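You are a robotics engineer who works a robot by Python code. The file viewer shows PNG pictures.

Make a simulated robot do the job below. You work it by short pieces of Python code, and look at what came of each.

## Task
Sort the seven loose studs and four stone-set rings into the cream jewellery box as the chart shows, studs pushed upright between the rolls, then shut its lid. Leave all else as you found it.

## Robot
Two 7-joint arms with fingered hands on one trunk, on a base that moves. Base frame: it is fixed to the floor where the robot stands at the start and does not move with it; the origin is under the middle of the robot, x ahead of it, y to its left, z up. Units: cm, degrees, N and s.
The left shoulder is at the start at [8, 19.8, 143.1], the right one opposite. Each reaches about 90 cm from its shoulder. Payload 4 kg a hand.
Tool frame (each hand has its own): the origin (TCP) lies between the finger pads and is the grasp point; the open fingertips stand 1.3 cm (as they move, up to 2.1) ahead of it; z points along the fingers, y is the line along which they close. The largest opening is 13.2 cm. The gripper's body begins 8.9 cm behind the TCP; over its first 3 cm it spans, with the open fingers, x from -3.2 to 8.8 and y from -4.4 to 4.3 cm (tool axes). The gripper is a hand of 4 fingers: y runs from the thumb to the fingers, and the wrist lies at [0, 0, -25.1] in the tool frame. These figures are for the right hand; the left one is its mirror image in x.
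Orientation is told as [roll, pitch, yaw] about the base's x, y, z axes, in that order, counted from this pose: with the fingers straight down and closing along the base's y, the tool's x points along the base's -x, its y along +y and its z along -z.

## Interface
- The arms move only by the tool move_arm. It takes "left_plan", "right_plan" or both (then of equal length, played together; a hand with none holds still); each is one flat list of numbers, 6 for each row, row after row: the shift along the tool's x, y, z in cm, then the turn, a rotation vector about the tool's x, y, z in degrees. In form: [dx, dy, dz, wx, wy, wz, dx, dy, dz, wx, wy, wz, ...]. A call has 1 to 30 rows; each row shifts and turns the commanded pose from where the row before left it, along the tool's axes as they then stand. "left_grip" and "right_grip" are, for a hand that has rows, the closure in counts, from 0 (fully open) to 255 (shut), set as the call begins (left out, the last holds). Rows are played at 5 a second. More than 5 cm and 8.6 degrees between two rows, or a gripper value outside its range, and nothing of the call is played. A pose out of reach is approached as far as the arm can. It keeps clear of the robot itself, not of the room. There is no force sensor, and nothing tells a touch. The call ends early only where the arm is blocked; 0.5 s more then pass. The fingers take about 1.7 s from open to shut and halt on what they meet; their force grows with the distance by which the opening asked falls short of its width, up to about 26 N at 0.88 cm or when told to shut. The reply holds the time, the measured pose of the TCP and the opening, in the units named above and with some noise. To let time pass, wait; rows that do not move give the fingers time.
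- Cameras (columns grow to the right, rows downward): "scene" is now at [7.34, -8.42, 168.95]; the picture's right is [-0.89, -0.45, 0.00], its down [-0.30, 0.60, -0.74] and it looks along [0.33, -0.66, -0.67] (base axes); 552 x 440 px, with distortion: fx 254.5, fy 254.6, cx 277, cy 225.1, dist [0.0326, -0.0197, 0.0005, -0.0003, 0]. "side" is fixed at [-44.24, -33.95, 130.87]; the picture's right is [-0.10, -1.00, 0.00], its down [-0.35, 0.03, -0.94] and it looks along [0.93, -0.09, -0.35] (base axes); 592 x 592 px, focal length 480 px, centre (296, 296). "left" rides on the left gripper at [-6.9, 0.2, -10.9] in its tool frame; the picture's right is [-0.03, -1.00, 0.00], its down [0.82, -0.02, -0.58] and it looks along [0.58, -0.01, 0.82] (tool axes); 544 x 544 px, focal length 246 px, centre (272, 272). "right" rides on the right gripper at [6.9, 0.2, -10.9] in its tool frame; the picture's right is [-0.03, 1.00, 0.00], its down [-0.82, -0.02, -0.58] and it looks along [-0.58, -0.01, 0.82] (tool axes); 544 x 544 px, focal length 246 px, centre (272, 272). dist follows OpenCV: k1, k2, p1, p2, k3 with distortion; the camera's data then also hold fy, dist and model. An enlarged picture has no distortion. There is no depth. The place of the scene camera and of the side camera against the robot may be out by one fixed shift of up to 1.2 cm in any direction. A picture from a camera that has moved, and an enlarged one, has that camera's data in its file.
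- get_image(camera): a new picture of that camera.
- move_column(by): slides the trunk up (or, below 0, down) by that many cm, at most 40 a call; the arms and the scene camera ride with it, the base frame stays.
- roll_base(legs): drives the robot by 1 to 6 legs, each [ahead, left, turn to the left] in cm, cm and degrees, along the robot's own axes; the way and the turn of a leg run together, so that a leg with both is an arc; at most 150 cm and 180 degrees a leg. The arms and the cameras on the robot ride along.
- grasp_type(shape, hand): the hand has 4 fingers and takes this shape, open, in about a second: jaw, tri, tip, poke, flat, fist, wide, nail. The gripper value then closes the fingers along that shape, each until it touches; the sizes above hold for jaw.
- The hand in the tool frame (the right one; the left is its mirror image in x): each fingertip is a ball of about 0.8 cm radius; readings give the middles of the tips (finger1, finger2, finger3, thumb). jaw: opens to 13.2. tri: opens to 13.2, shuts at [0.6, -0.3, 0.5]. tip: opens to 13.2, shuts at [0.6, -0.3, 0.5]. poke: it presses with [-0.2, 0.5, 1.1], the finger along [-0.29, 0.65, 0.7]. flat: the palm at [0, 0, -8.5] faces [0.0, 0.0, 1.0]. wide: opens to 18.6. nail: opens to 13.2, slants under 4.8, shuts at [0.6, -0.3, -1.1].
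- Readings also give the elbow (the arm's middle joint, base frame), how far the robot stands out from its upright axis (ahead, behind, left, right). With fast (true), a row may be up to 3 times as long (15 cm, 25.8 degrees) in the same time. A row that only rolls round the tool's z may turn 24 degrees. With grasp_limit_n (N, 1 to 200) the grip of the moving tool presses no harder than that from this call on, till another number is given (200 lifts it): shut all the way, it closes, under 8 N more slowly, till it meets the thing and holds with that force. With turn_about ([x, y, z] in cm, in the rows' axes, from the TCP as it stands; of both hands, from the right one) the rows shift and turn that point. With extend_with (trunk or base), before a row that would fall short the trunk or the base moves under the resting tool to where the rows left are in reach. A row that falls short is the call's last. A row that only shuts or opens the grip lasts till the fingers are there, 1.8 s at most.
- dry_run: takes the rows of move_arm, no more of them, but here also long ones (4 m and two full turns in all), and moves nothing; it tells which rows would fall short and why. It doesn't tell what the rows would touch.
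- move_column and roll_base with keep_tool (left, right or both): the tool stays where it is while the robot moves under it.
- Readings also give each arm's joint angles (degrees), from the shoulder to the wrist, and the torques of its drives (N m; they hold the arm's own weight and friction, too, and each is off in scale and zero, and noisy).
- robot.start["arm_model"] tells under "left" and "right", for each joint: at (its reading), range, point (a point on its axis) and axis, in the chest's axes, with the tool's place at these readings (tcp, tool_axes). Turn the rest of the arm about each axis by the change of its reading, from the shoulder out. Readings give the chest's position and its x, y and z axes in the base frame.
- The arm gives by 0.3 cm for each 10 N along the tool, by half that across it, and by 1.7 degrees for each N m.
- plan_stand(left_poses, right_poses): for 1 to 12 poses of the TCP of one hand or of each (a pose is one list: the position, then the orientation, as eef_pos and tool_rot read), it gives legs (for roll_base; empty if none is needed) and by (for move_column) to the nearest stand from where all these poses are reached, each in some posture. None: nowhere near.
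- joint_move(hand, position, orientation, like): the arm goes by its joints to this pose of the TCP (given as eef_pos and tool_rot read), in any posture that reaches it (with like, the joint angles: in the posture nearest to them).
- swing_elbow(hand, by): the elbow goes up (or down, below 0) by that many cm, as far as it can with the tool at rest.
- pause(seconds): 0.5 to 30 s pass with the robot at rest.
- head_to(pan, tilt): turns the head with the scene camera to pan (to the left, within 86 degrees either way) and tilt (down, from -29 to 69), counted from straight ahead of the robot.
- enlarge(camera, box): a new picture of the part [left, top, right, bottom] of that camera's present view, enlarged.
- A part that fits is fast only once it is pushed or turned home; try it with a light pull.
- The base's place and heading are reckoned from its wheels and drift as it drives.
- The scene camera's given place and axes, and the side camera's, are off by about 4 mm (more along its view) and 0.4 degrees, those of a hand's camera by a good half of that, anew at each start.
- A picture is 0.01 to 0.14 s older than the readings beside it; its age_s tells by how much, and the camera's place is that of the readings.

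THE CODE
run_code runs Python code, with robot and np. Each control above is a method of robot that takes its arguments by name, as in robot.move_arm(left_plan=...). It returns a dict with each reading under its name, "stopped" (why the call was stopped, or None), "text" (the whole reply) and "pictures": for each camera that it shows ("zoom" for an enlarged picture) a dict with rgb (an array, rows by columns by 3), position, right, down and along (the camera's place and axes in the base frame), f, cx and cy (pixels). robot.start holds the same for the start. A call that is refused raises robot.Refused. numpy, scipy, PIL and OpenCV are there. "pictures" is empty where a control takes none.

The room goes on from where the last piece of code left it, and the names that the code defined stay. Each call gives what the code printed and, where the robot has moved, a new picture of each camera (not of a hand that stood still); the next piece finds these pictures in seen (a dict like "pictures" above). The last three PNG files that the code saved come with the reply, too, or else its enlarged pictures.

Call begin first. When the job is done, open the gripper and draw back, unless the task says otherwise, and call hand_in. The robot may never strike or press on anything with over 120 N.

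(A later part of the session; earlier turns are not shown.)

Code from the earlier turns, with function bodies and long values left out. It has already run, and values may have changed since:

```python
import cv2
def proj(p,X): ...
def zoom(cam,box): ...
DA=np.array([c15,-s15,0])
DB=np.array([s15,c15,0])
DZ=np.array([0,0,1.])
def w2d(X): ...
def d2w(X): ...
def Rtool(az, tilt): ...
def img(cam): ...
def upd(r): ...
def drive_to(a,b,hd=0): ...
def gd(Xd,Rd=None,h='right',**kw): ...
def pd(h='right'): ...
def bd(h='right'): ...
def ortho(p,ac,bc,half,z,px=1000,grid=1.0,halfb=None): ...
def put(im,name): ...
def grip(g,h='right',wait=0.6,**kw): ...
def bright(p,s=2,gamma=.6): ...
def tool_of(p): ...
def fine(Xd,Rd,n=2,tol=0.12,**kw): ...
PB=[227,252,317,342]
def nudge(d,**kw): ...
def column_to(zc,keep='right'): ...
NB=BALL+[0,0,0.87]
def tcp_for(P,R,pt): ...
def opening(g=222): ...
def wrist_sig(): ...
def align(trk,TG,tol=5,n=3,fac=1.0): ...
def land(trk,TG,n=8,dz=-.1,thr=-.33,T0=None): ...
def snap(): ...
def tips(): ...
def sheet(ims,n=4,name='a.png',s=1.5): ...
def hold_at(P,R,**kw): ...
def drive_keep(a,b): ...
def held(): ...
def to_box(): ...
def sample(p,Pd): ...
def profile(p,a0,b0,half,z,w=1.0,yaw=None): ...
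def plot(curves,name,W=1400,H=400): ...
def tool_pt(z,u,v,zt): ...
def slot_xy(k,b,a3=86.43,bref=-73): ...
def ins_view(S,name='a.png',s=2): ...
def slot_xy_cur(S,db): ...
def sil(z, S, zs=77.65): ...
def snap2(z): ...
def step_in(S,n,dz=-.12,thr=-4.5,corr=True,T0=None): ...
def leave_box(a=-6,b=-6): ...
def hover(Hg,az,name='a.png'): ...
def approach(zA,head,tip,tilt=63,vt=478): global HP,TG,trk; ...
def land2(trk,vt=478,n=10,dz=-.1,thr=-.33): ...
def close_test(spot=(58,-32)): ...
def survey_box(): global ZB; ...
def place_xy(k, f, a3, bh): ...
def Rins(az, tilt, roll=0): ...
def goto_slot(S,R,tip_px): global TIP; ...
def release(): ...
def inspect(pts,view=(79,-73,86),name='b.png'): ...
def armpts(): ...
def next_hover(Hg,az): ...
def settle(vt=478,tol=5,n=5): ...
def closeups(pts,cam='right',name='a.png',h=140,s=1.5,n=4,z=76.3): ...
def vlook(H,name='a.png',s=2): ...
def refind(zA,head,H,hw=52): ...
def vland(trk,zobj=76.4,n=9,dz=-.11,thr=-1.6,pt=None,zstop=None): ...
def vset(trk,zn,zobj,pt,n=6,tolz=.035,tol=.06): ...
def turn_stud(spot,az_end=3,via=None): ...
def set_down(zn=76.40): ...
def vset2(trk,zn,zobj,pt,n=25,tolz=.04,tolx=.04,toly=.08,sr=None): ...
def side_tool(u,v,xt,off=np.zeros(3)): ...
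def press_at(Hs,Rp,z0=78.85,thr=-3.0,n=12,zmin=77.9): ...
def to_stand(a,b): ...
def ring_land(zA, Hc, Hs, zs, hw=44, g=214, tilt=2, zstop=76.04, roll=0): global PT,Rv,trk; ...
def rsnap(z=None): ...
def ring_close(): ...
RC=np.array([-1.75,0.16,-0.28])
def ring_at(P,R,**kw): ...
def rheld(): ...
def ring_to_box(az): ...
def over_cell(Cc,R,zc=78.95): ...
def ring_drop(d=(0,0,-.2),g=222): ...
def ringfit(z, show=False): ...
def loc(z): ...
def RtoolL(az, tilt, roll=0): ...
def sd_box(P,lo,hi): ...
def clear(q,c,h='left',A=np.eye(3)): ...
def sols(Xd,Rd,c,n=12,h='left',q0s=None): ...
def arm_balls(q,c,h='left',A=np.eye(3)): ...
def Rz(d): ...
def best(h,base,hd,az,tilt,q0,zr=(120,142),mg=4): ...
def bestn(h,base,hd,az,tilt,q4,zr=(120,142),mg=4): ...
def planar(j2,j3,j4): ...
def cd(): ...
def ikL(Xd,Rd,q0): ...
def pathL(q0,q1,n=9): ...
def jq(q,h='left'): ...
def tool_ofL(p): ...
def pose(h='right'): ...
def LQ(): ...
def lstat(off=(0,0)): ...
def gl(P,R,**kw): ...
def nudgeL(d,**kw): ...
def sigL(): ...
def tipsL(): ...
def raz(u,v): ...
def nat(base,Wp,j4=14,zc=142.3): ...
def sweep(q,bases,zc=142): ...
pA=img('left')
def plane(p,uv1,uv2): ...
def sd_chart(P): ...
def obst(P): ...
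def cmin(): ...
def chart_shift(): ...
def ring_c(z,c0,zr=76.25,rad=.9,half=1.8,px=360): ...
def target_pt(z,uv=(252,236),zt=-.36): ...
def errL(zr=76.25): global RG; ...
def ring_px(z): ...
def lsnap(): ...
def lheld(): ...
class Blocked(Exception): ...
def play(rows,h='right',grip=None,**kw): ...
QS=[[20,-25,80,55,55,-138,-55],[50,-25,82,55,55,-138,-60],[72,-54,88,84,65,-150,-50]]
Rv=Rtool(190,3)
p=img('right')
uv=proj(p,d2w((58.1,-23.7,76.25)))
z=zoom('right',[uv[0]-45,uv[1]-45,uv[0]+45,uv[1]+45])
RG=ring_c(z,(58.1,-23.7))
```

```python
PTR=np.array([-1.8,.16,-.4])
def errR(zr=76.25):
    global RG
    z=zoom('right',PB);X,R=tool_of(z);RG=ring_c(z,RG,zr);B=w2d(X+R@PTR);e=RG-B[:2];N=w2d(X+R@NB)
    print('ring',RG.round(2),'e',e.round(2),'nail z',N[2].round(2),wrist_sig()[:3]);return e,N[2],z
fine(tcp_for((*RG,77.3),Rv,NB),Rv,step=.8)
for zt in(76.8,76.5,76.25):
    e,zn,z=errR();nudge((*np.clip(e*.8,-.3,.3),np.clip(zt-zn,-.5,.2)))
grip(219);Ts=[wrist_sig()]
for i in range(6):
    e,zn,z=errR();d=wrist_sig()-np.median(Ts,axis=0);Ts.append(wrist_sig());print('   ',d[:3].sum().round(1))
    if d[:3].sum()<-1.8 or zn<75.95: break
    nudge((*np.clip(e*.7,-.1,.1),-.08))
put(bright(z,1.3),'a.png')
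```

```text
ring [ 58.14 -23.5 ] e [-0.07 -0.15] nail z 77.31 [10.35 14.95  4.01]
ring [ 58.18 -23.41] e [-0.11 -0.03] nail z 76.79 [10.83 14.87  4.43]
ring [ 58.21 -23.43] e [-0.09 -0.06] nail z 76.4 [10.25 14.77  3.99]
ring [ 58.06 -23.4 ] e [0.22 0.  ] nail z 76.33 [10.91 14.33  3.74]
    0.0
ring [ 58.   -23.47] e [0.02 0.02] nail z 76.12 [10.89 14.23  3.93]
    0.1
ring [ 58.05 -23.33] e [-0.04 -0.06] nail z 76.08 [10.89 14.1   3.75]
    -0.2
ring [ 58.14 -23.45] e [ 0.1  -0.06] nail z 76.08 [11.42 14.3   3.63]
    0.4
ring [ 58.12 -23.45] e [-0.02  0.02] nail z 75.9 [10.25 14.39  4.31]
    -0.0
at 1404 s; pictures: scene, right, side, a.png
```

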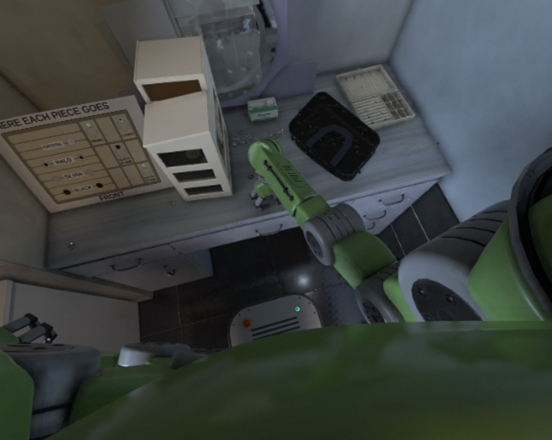

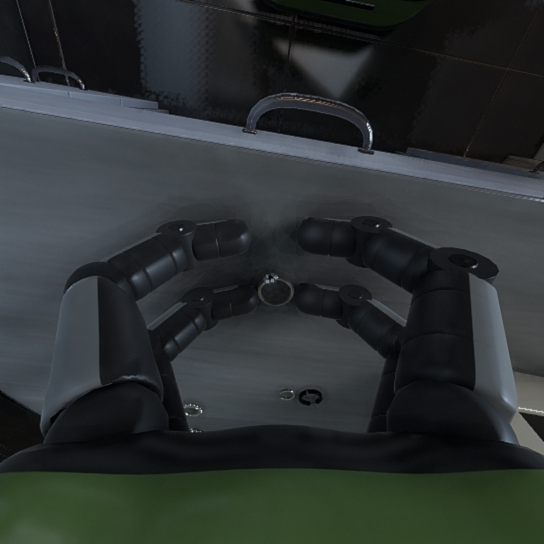

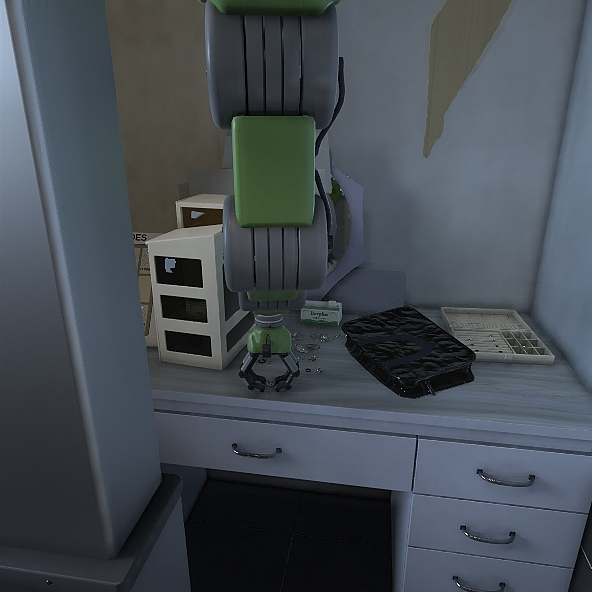

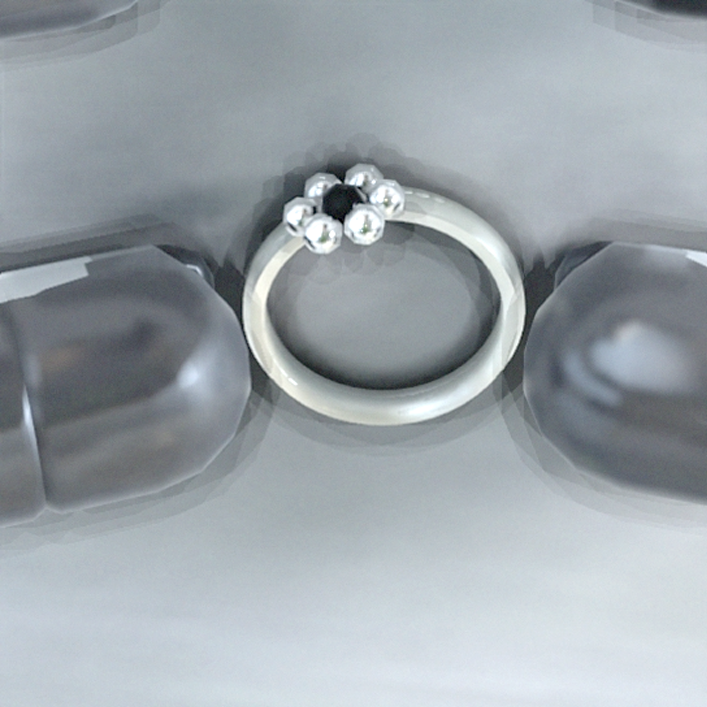

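```python
grip(226,grasp_limit_n=5,wait=.8);i1=rsnap();print(tips());grip(232,grasp_limit_n=5,wait=.8);i2=rsnap();print(tips())
sheet([i1,i2],2,s=1.5)
```

```text
[[1.83, 1.48, -1.12], [-1.81, 1.62, -1.06], [-1.82, -1.59, -1.16], [1.81, -1.58, -1.05]]
[[1.77, 1.4, -1.16], [-1.81, 1.59, -1.01], [-1.82, -1.53, -0.98], [1.79, -1.45, -1.04]]
at 1407 s; pictures: scene, right, side, a.png
```

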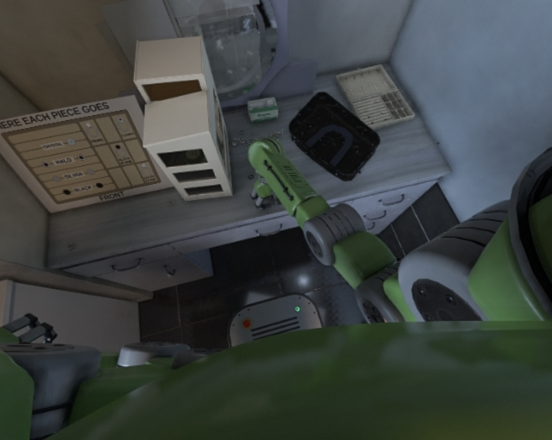

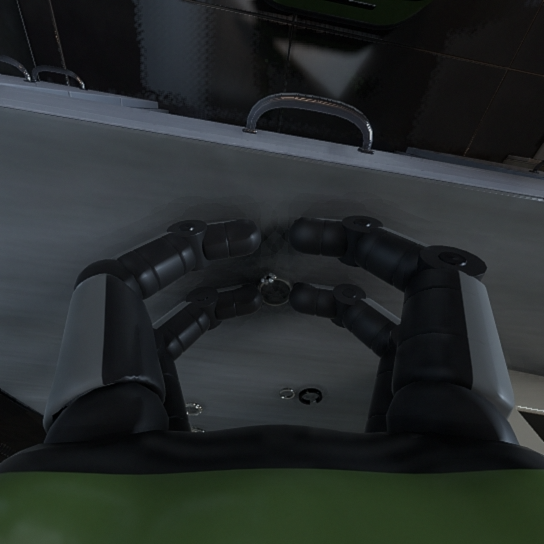

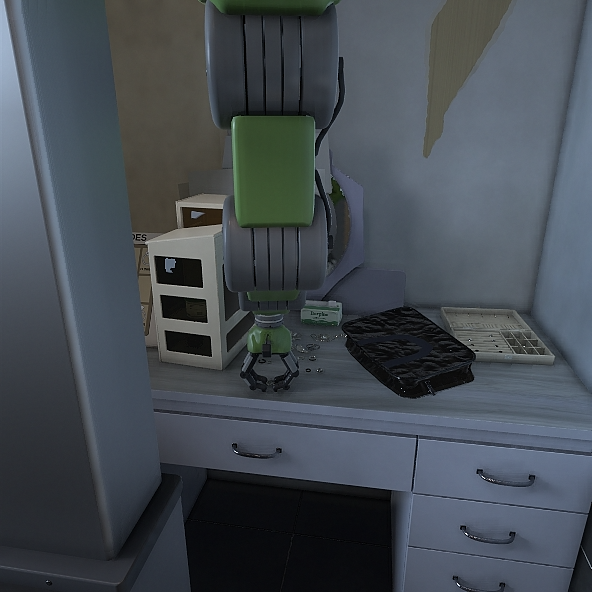

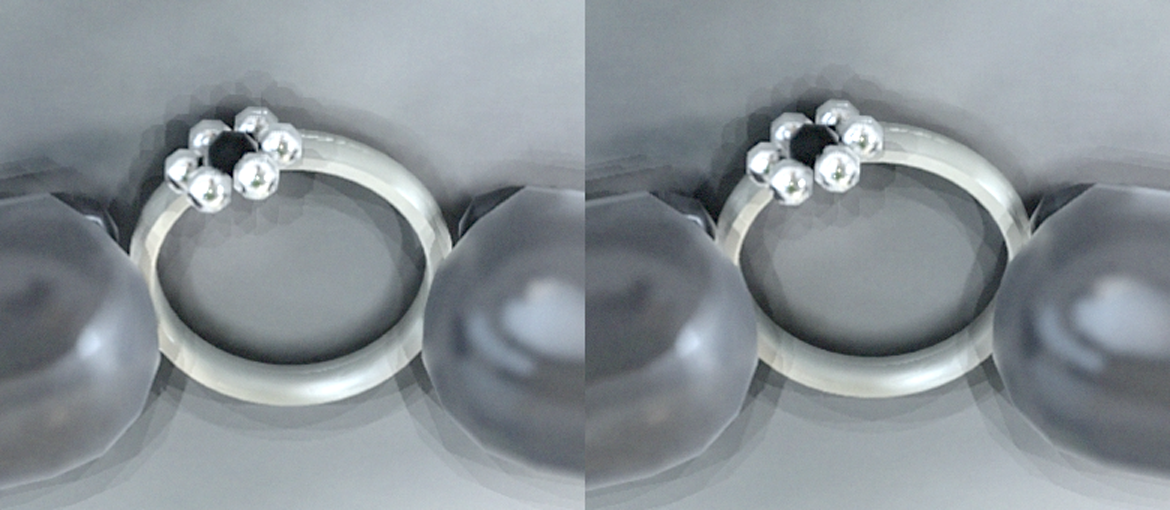

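```python
ring_close()
```

```text
[[1.84, 0.53, -1.09], [-1.83, 1.47, -1.17], [-1.78, -1.47, -1.02], [1.81, -0.74, -1.2]]
[[1.84, 0.53, -1.09], [-1.83, 1.47, -1.17], [-1.78, -1.47, -1.02], [1.81, -0.74, -1.2]]
at 1411 s; pictures: scene, right, side, a.png
```

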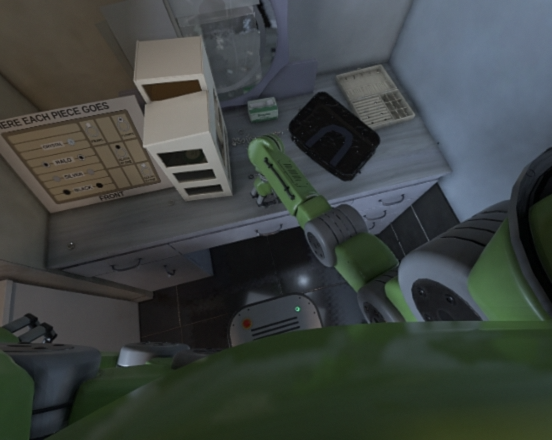

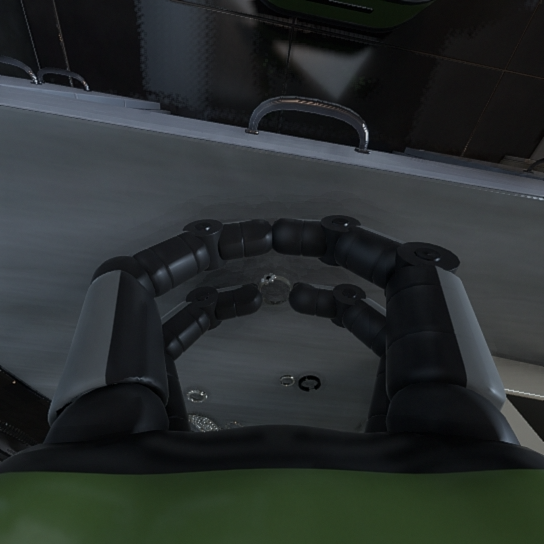

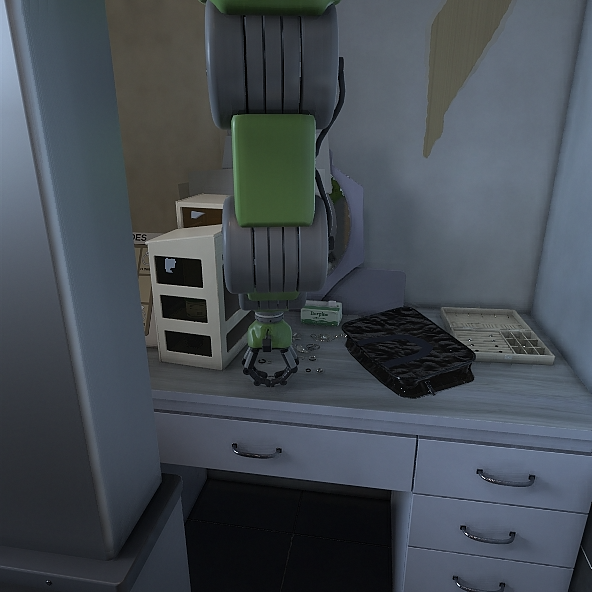

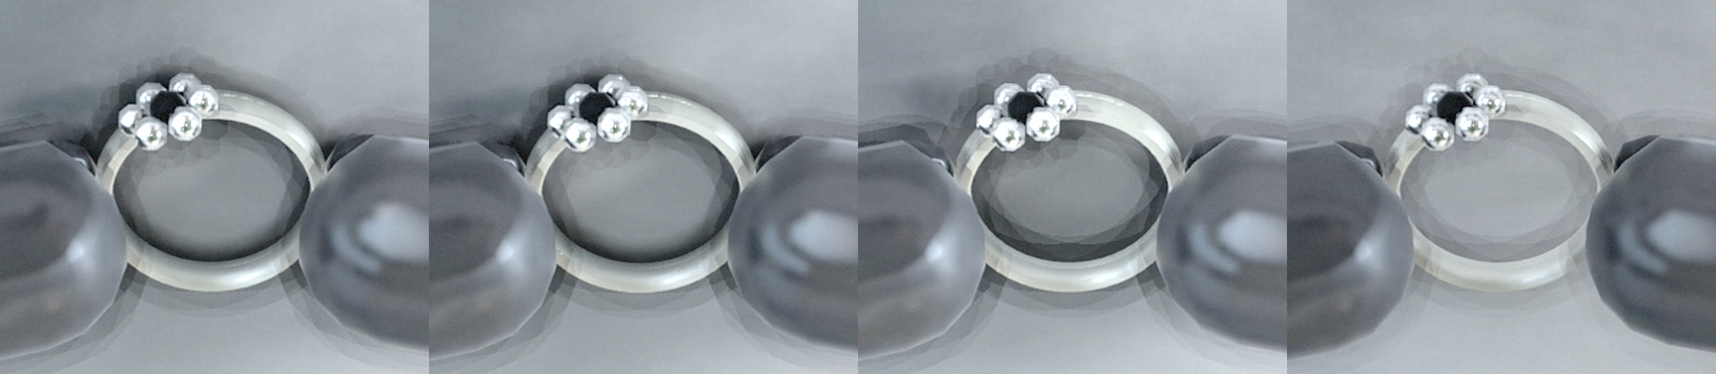

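```python
Rc=Rtool(135,1);ims=[]
X,R=pd();gd(X+[0,0,1],R,step=.5);ring_at((57.5,-35,78.5),Rc,step=1.5,ang=5);ims.append(rsnap());assert rheld()
ring_at((57,-37,85),Rc,step=1.5);bd()
drive_to(24,-15);drive_to(34,-22);ims.append(rsnap());assert rheld()
ring_at((84,-72,85),Rc,step=2.5);column_to(124);bd();assert rheld()
ring_at((88,-81,82.5),Rc,step=1.5);ring_at((89.8,-83.5,81),Rc,step=1.0);bd();ims.append(rsnap());sheet(ims,3,s=.9)
z=zoom('right',[152,140,392,380]);put(ortho(z,87.5,-85,6,78.55,1000),'b.png')
```

```text
t 1415.4 None right desk [ 55.48 -35.98  84.77] x [-0.709  0.705  0.015] z [-0.015  0.006 -1.   ] w 0.42 [[1.84, 0.53, -1.09], [-1.83, 1.47, -1.17], [-1.78, -1.47, -1.02], [1.81, -0.74, -1.2]] q [2.7, -17.7, 73.7, 34.7, 36.8, -111.7, -11.4] chest 135.54
base [ 23.93 -15.45] 0.5 None
base [ 34.09 -21.49] 0.5 None
t 1428.0 None right desk [ 82.68 -71.23  84.81] x [-0.709  0.705  0.021] z [-0.018  0.012 -1.   ] w 0.42 [[1.84, 0.53, -1.09], [-1.83, 1.47, -1.17], [-1.78, -1.47, -1.02], [1.81, -0.74, -1.2]] q [36.9, 10.9, 64.8, 25.9, 46.3, -128.9, -35.1] chest 124.58
t 1431.3 None right desk [ 88.33 -82.51  80.79] x [-0.706  0.708  0.01 ] z [-0.007  0.007 -1.   ] w 0.38 [[1.84, 0.53, -1.09], [-1.83, 1.47, -1.17], [-1.78, -1.47, -1.02], [1.81, -0.74, -1.2]] q [42.1, 67.2, -1.1, 15.3, 30.2, -98.5, -56.2] chest 124.13
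at 1431 s; pictures: scene, right, left, side, a.png, b.png
```

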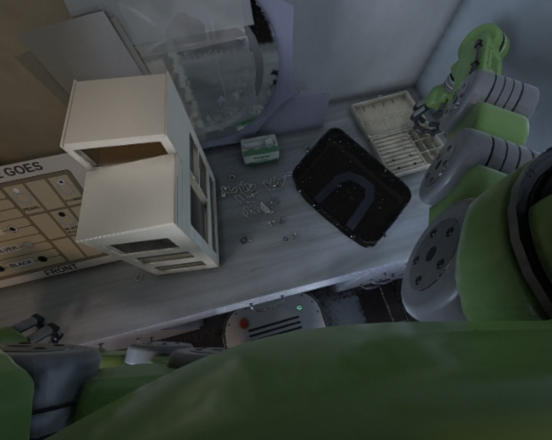

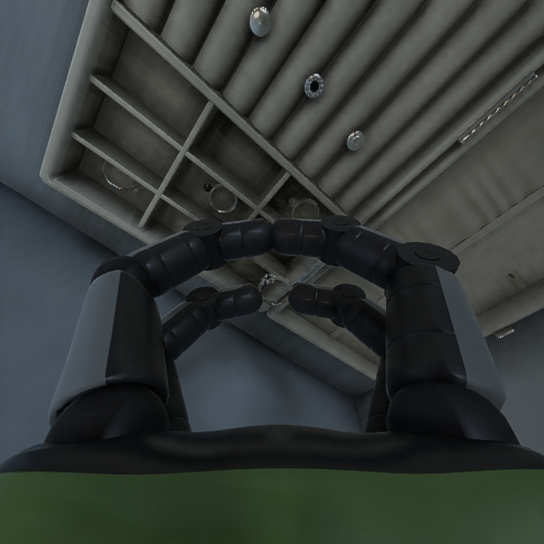

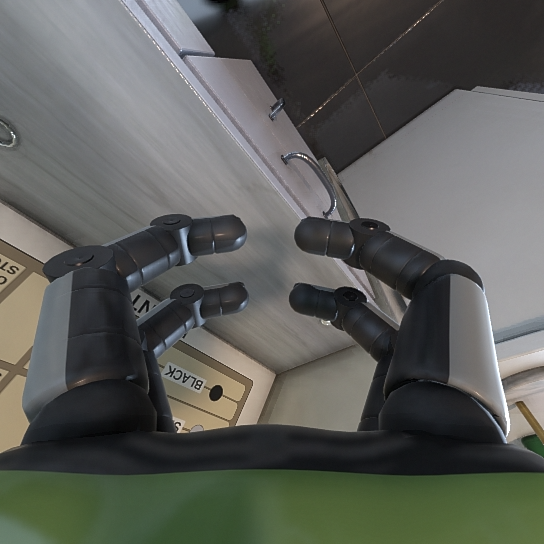

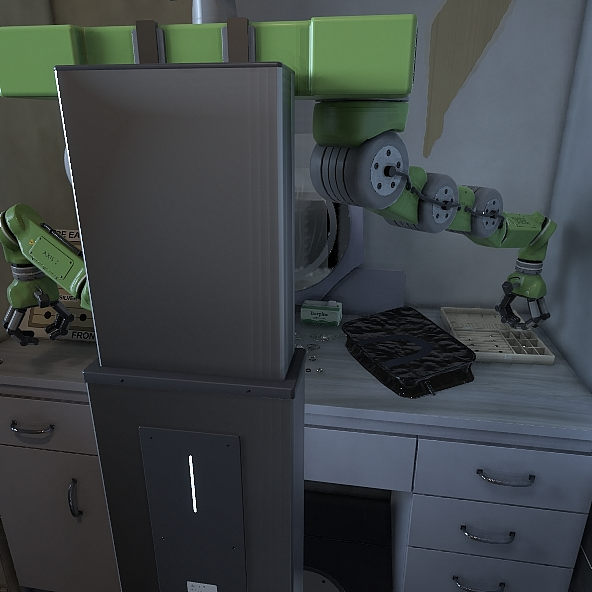

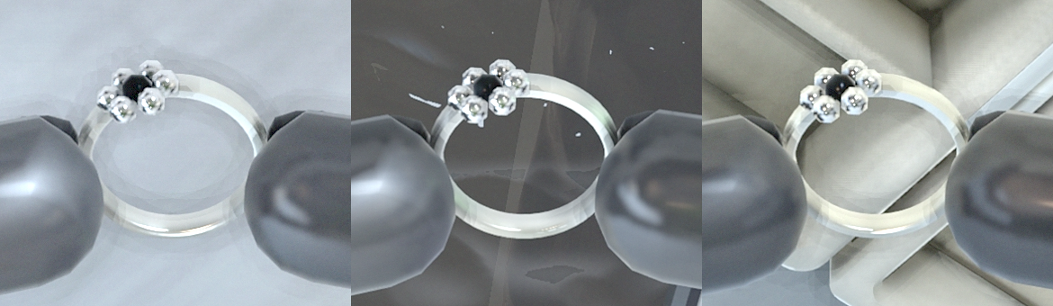

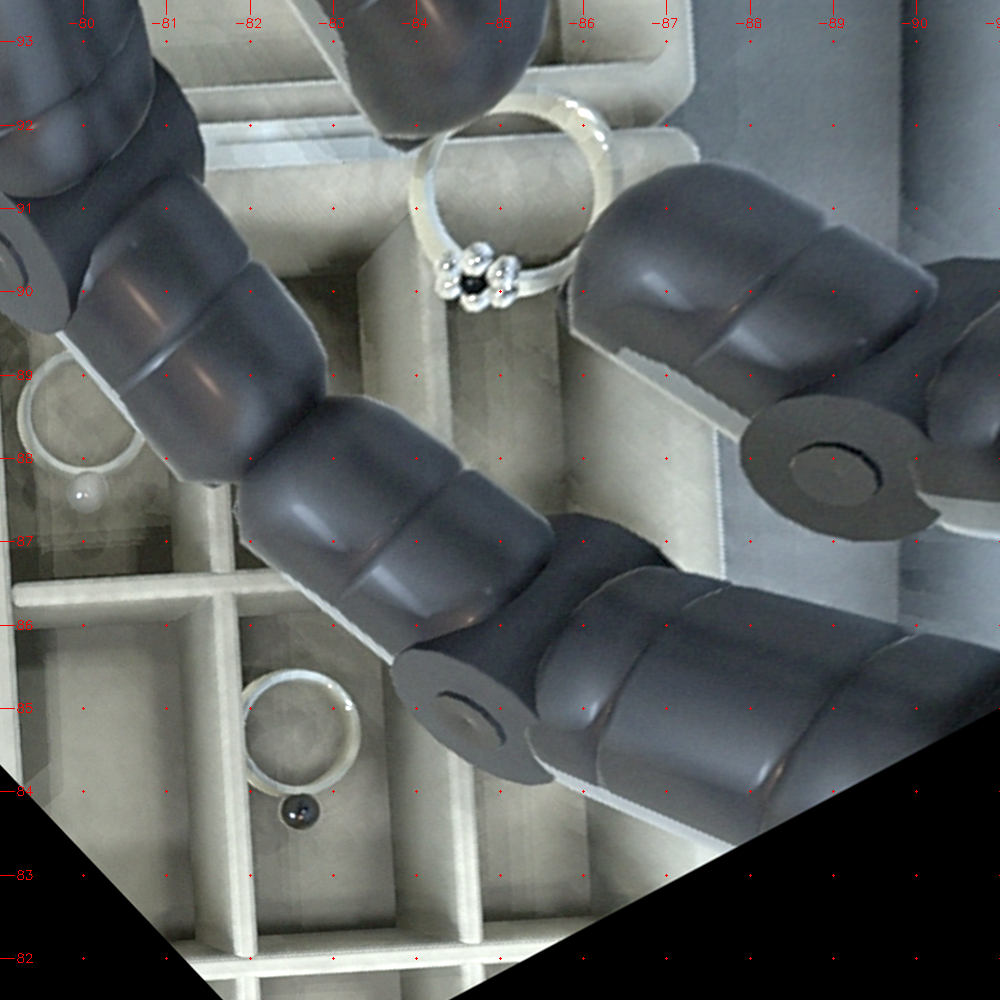

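```python
ring_at((89,-82.5,81.5),Rc,step=1.0);drive_keep(38.5,-22.8);bd();assert rheld();print(pd('left')[0].round(1))
ring_at((91.2,-84.5,81),Rc,step=1.0);bd()
z=zoom('right',[132,110,412,390]);put(ortho(z,87.5,-85,6,78.55,1000),'b.png')
```

```text
base [ 38.6  -23.11] 0.7 None
t 1434.4 None right desk [ 87.56 -81.16  81.39] x [-0.705  0.709  0.017] z [-0.009  0.015 -1.   ] w 0.38 [[1.84, 0.53, -1.09], [-1.83, 1.47, -1.17], [-1.78, -1.47, -1.02], [1.81, -0.74, -1.2]] q [43.8, 32.4, 33.2, 30.9, 41.5, -120.6, -46.8] chest 124.49
[56.1 24.4 86.2]
t 1435.8 None right desk [ 89.89 -83.42  80.68] x [-0.703  0.711  0.019] z [-0.011  0.016 -1.   ] w 0.38 [[1.84, 0.53, -1.09], [-1.83, 1.47, -1.17], [-1.78, -1.47, -1.02], [1.81, -0.74, -1.2]] q [43.9, 47.8, 18.2, 23.6, 36.2, -110.7, -52.2] chest 124.54
at 1436 s; pictures: scene, right, left, side, b.png
```

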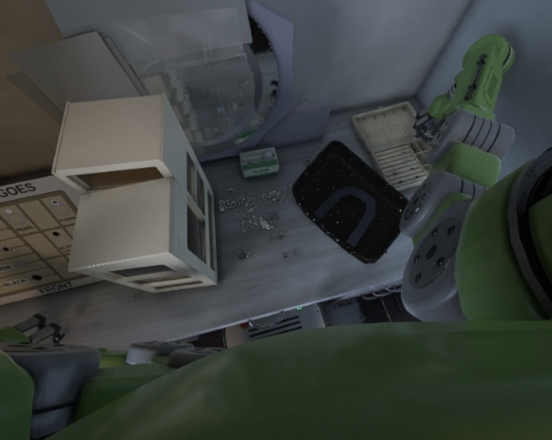

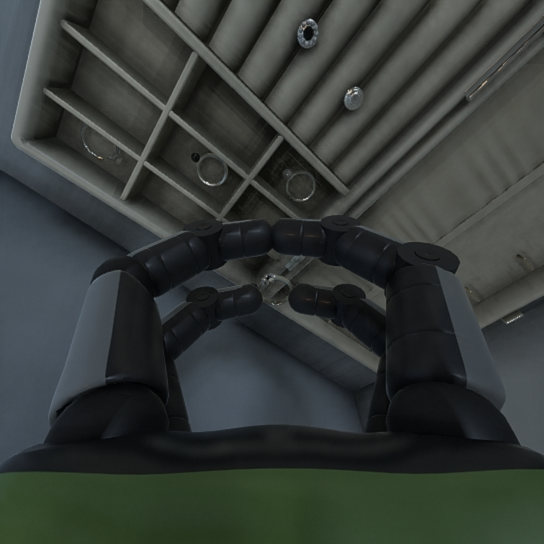

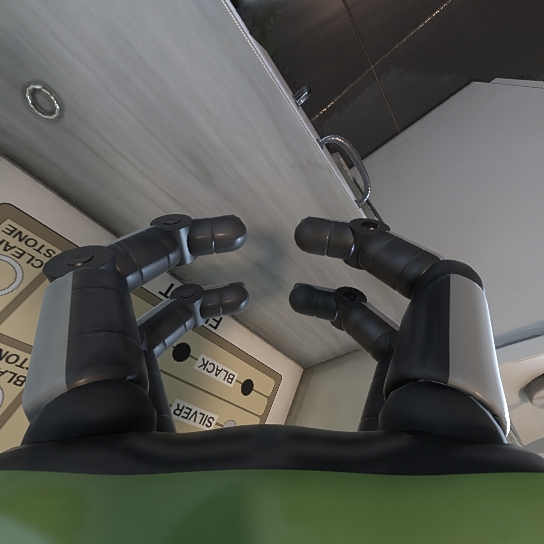

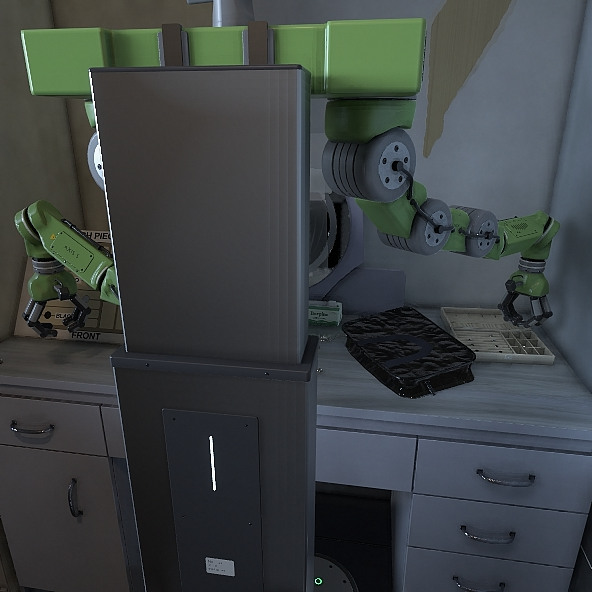

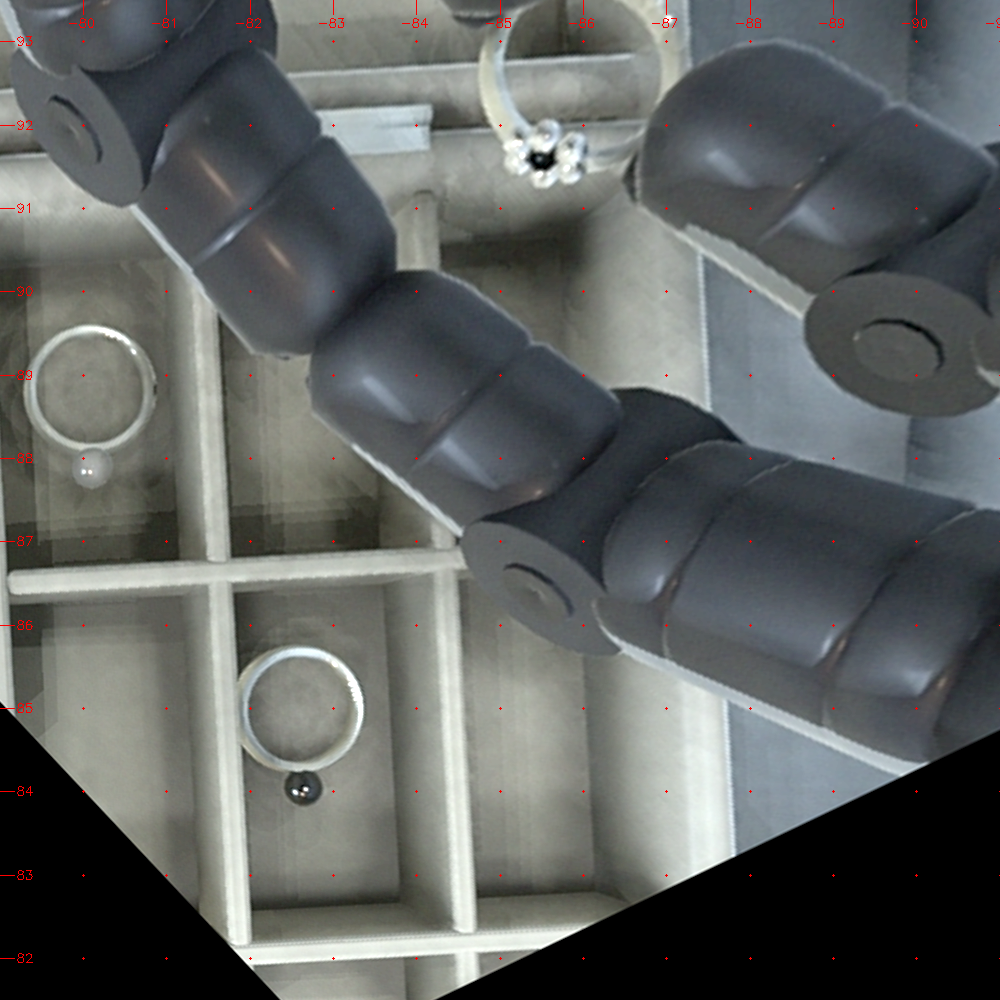

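```python
Rc=Rtool(133,0.3);z=over_cell((89.25,-85.5),Rc,79.05);bd()
```

```text
ring [ 89.23 -85.43  78.99] [18.11 15.75  4.03  0.03 -0.03]
t 1438.6 None right desk [ 87.92 -84.25  78.71] x [-0.682  0.732  0.002] z [ 0.001  0.004 -1.   ] w 0.38 [[1.84, 0.53, -1.09], [-1.83, 1.47, -1.17], [-1.78, -1.47, -1.02], [1.81, -0.74, -1.2]] q [45.8, 43.1, 20.1, 26.3, 35.2, -108.9, -53.2] chest 124.55
at 1439 s; pictures: scene, right, side, a.png
```

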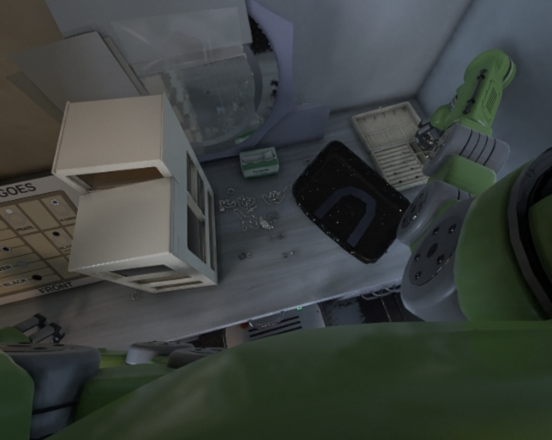

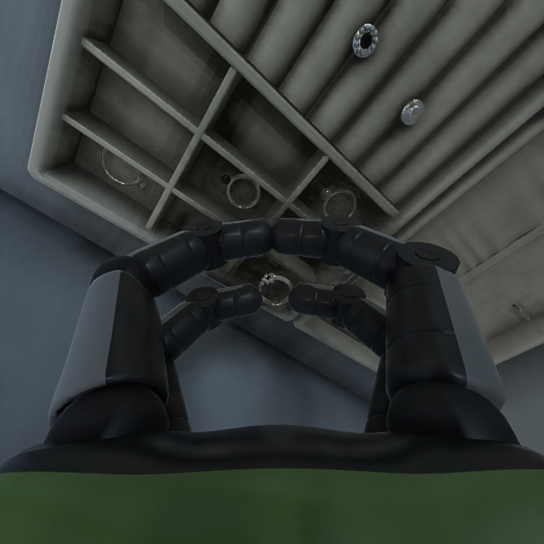

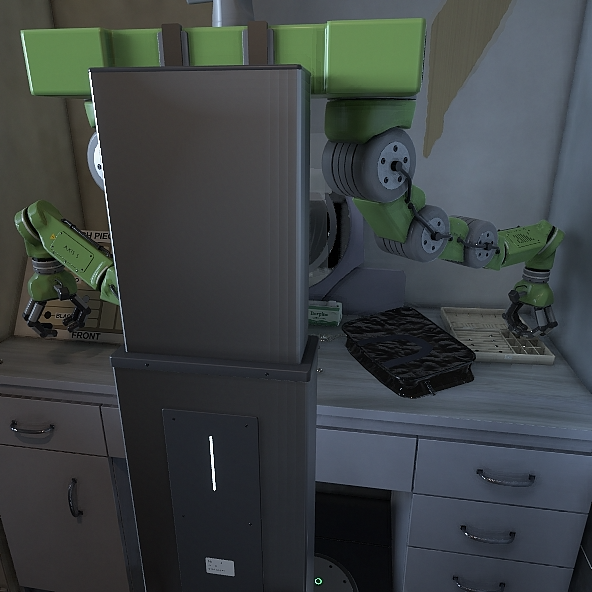

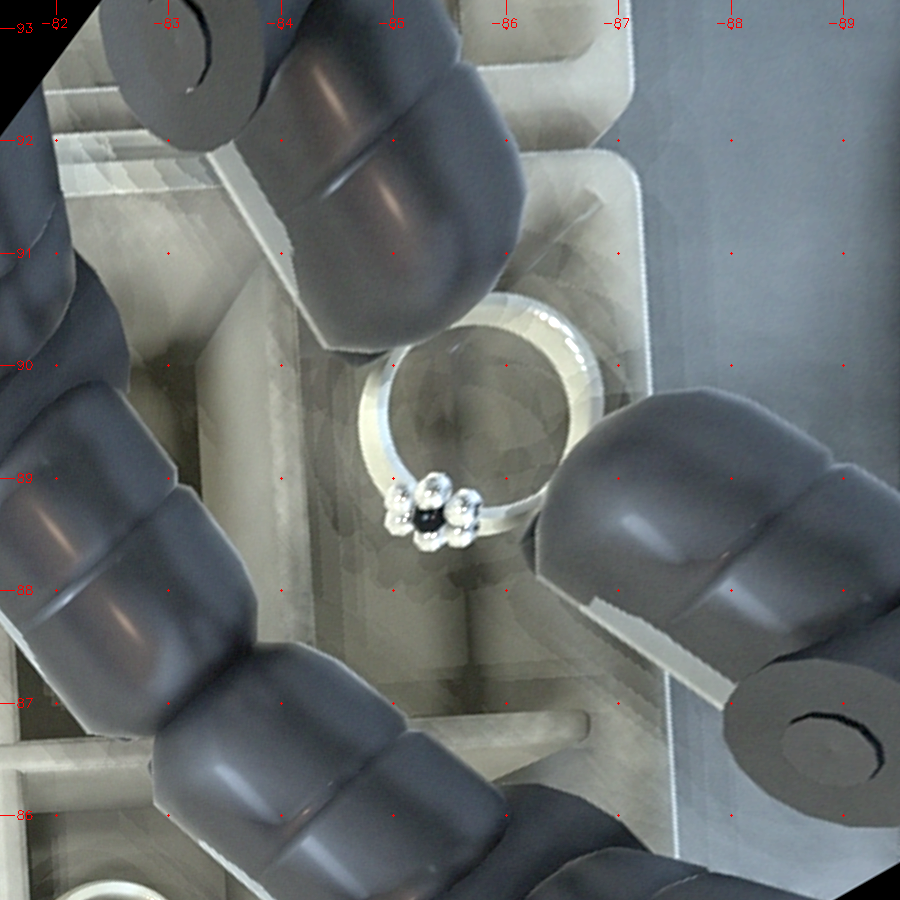

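```python
nudge((-.05,0,-.2));z=zoom('right',[182,170,362,350]);X,Rw=tool_of(z);print('ring',w2d(X+Rw@RC).round(2),wrist_sig())
put(ortho(z,89.25,-85.5,4,78.6,900),'a.png')
```

```text
ring [ 89.19 -85.58  78.96] [16.88 15.83  4.53  0.11 -0.1 ]
at 1439 s; pictures: scene, side, a.png
```

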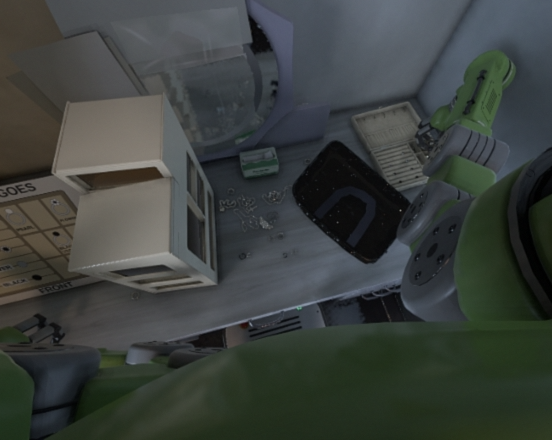

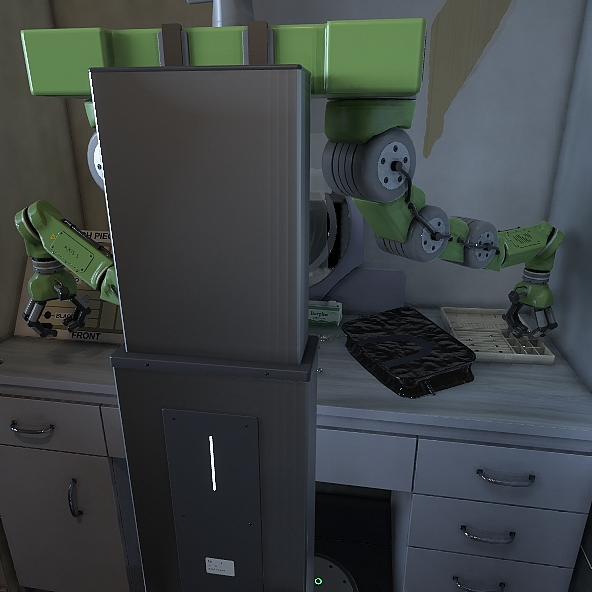

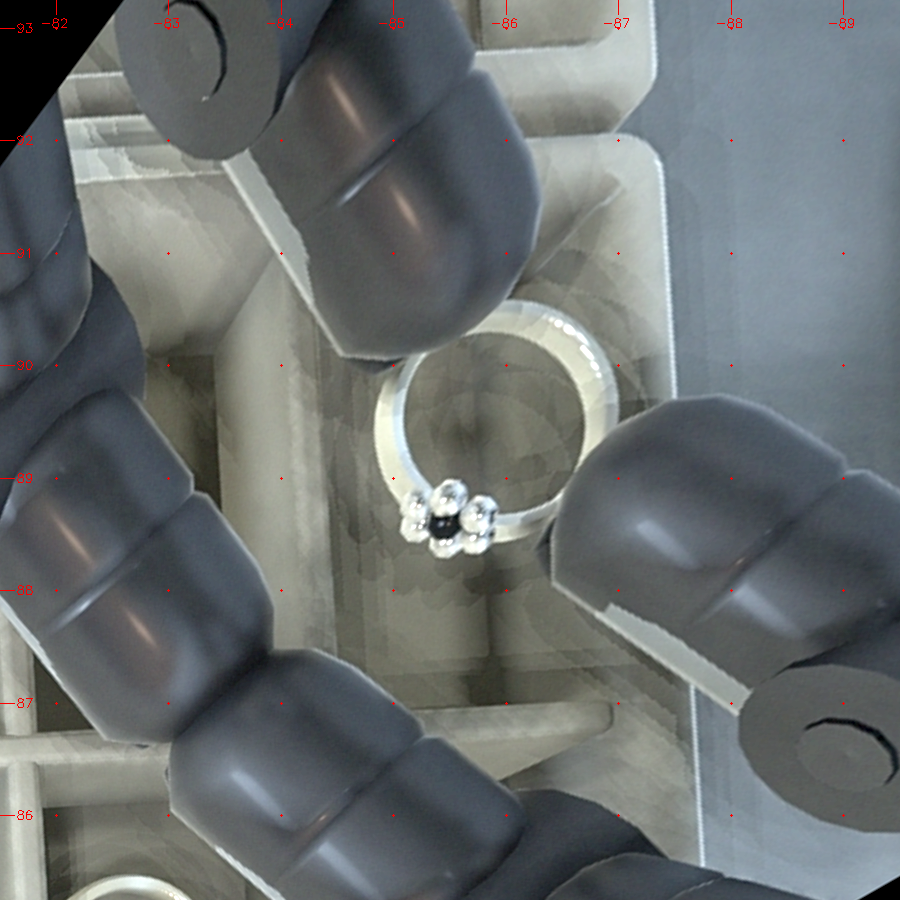

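```python
grip(221,wait=.8);z=zoom('right',[182,170,362,350]);put(bright(z,1.3),'a.png')
X,R=pd();gd(X+[0,0,1],R,step=.5);gd(X+[0,1.5,3],R,step=1.5)
Rl=Rtool(150,15);gd((87.5,-81,84),Rl,step=1.5);bd()
z=zoom('right',[112,60,432,380]);put(bright(z,1.8),'b.png')
```

```text
t 1443.7 None right desk [ 87.43 -81.11  83.86] x [-0.839  0.48   0.256] z [-0.224  0.123 -0.967] w 1.69 [[1.75, 1.71, -1.08], [-1.86, 1.77, -1.07], [-1.82, -1.64, -1.06], [1.85, -1.68, -1.11]] q [42.3, 62.7, 8.3, 14.0, 39.6, -123.4, -59.2] chest 124.54
at 1444 s; pictures: scene, right, side, a.png, b.png
```

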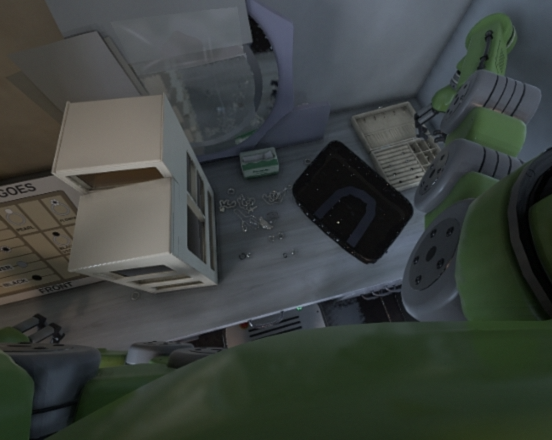

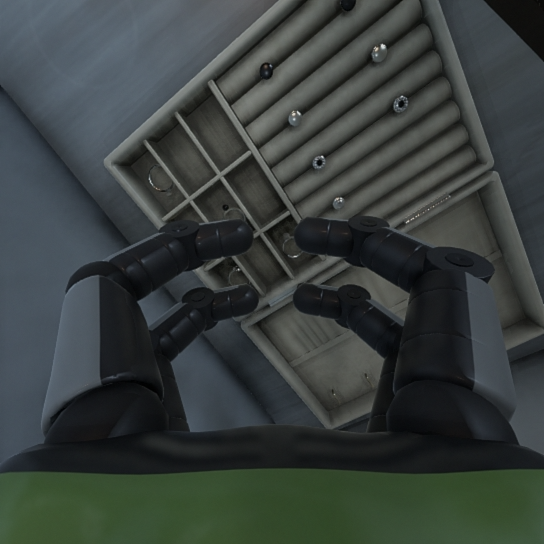

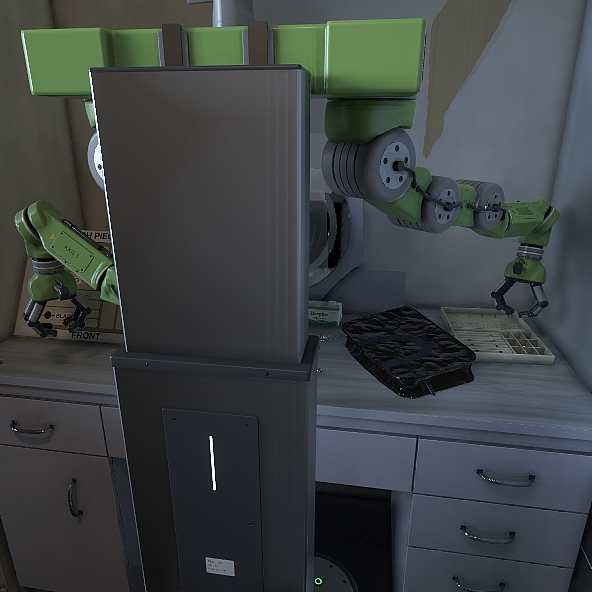

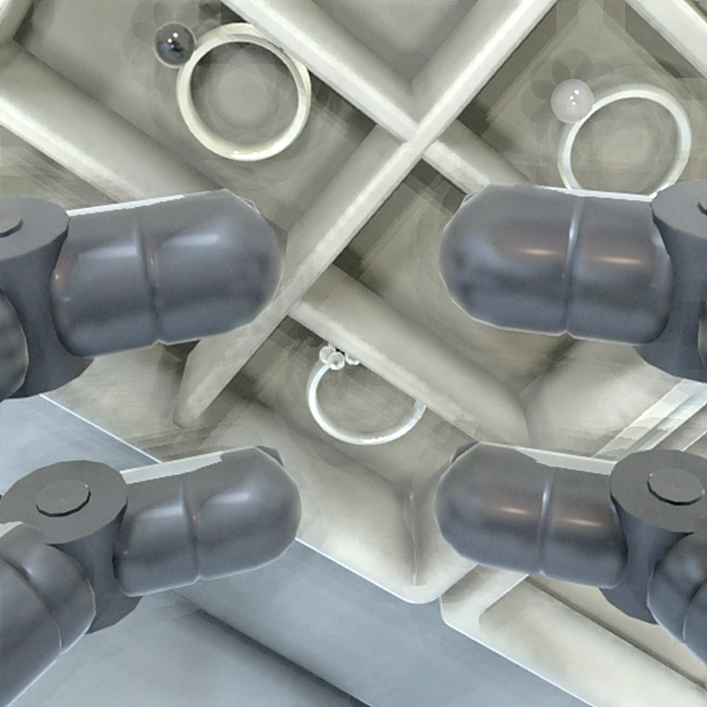

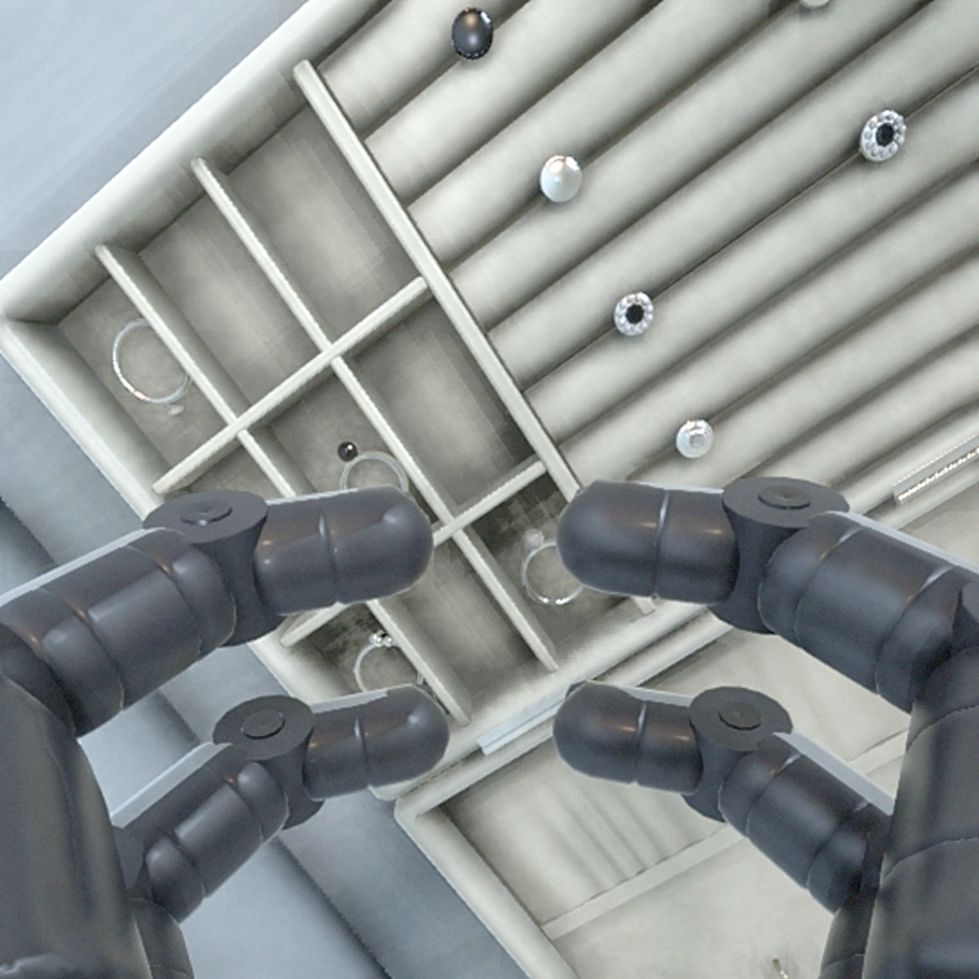

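```python
gd((86,-77,91),Rtool(180,12),step=2);opening(0);bd()
z=zoom('right',[92,60,452,420]);put(ortho(z,84.2,-76.7,9,78.5,1100,0,12.5),'a.png')
zc=zoom('left',[0,330,300,544])
def chart_view(p,px=900):
    p0=np.array([71,76.]);p1=np.array([85.5,102.6]);H=int(px*30.3/43);jj,ii=np.meshgrid(np.arange(px),np.arange(H));t=1-(ii+.5)/H;B=50.5-43*(jj+.5)/px
    W=(p0[0]+t*(p1[0]-p0[0]))[...,None]*DA+B[...,None]*DB+(p0[1]+t*(p1[1]-p0[1]))[...,None]*DZ-p['position'];zz=W@p['along'];u=p['cx']+p['f']*(W@p['right'])/zz-.5;v=p['cy']+p['f']*(W@p['down'])/zz-.5
    im=cv2.remap(p['rgb'],u.astype(np.float32),v.astype(np.float32),cv2.INTER_CUBIC).astype(float)/255;return (np.clip(im/np.percentile(im,99),0,1)**.8*255).astype(np.uint8)
upd(robot.head_to(pan=25,tilt=55));s=img('scene');uv=np.array([proj(s,d2w(P)) for P in((71,50,76),(71,7,76),(86,50,102),(86,7,102))]);print(uv.round())
put(chart_view(pA),'b.png');upd(robot.head_to(pan=-15,tilt=69))
```

```text
t 1447.6 None right desk [ 85.82 -77.    91.33] x [-0.979 -0.     0.205] z [-0.205  0.008 -0.979] w 13.21 [[1.85, 7.44, 0.53], [-1.73, 7.34, 0.45], [-1.76, -7.35, 0.52], [1.93, -7.44, 0.5]] q [38.2, 30.5, 51.3, 22.7, 55.2, -151.2, -67.2] chest 125.12
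[[124. 227.]
 [230. 277.]
 [118. 140.]
 [246. 185.]]
at 1451 s; pictures: scene, right, side, a.png, b.png
```

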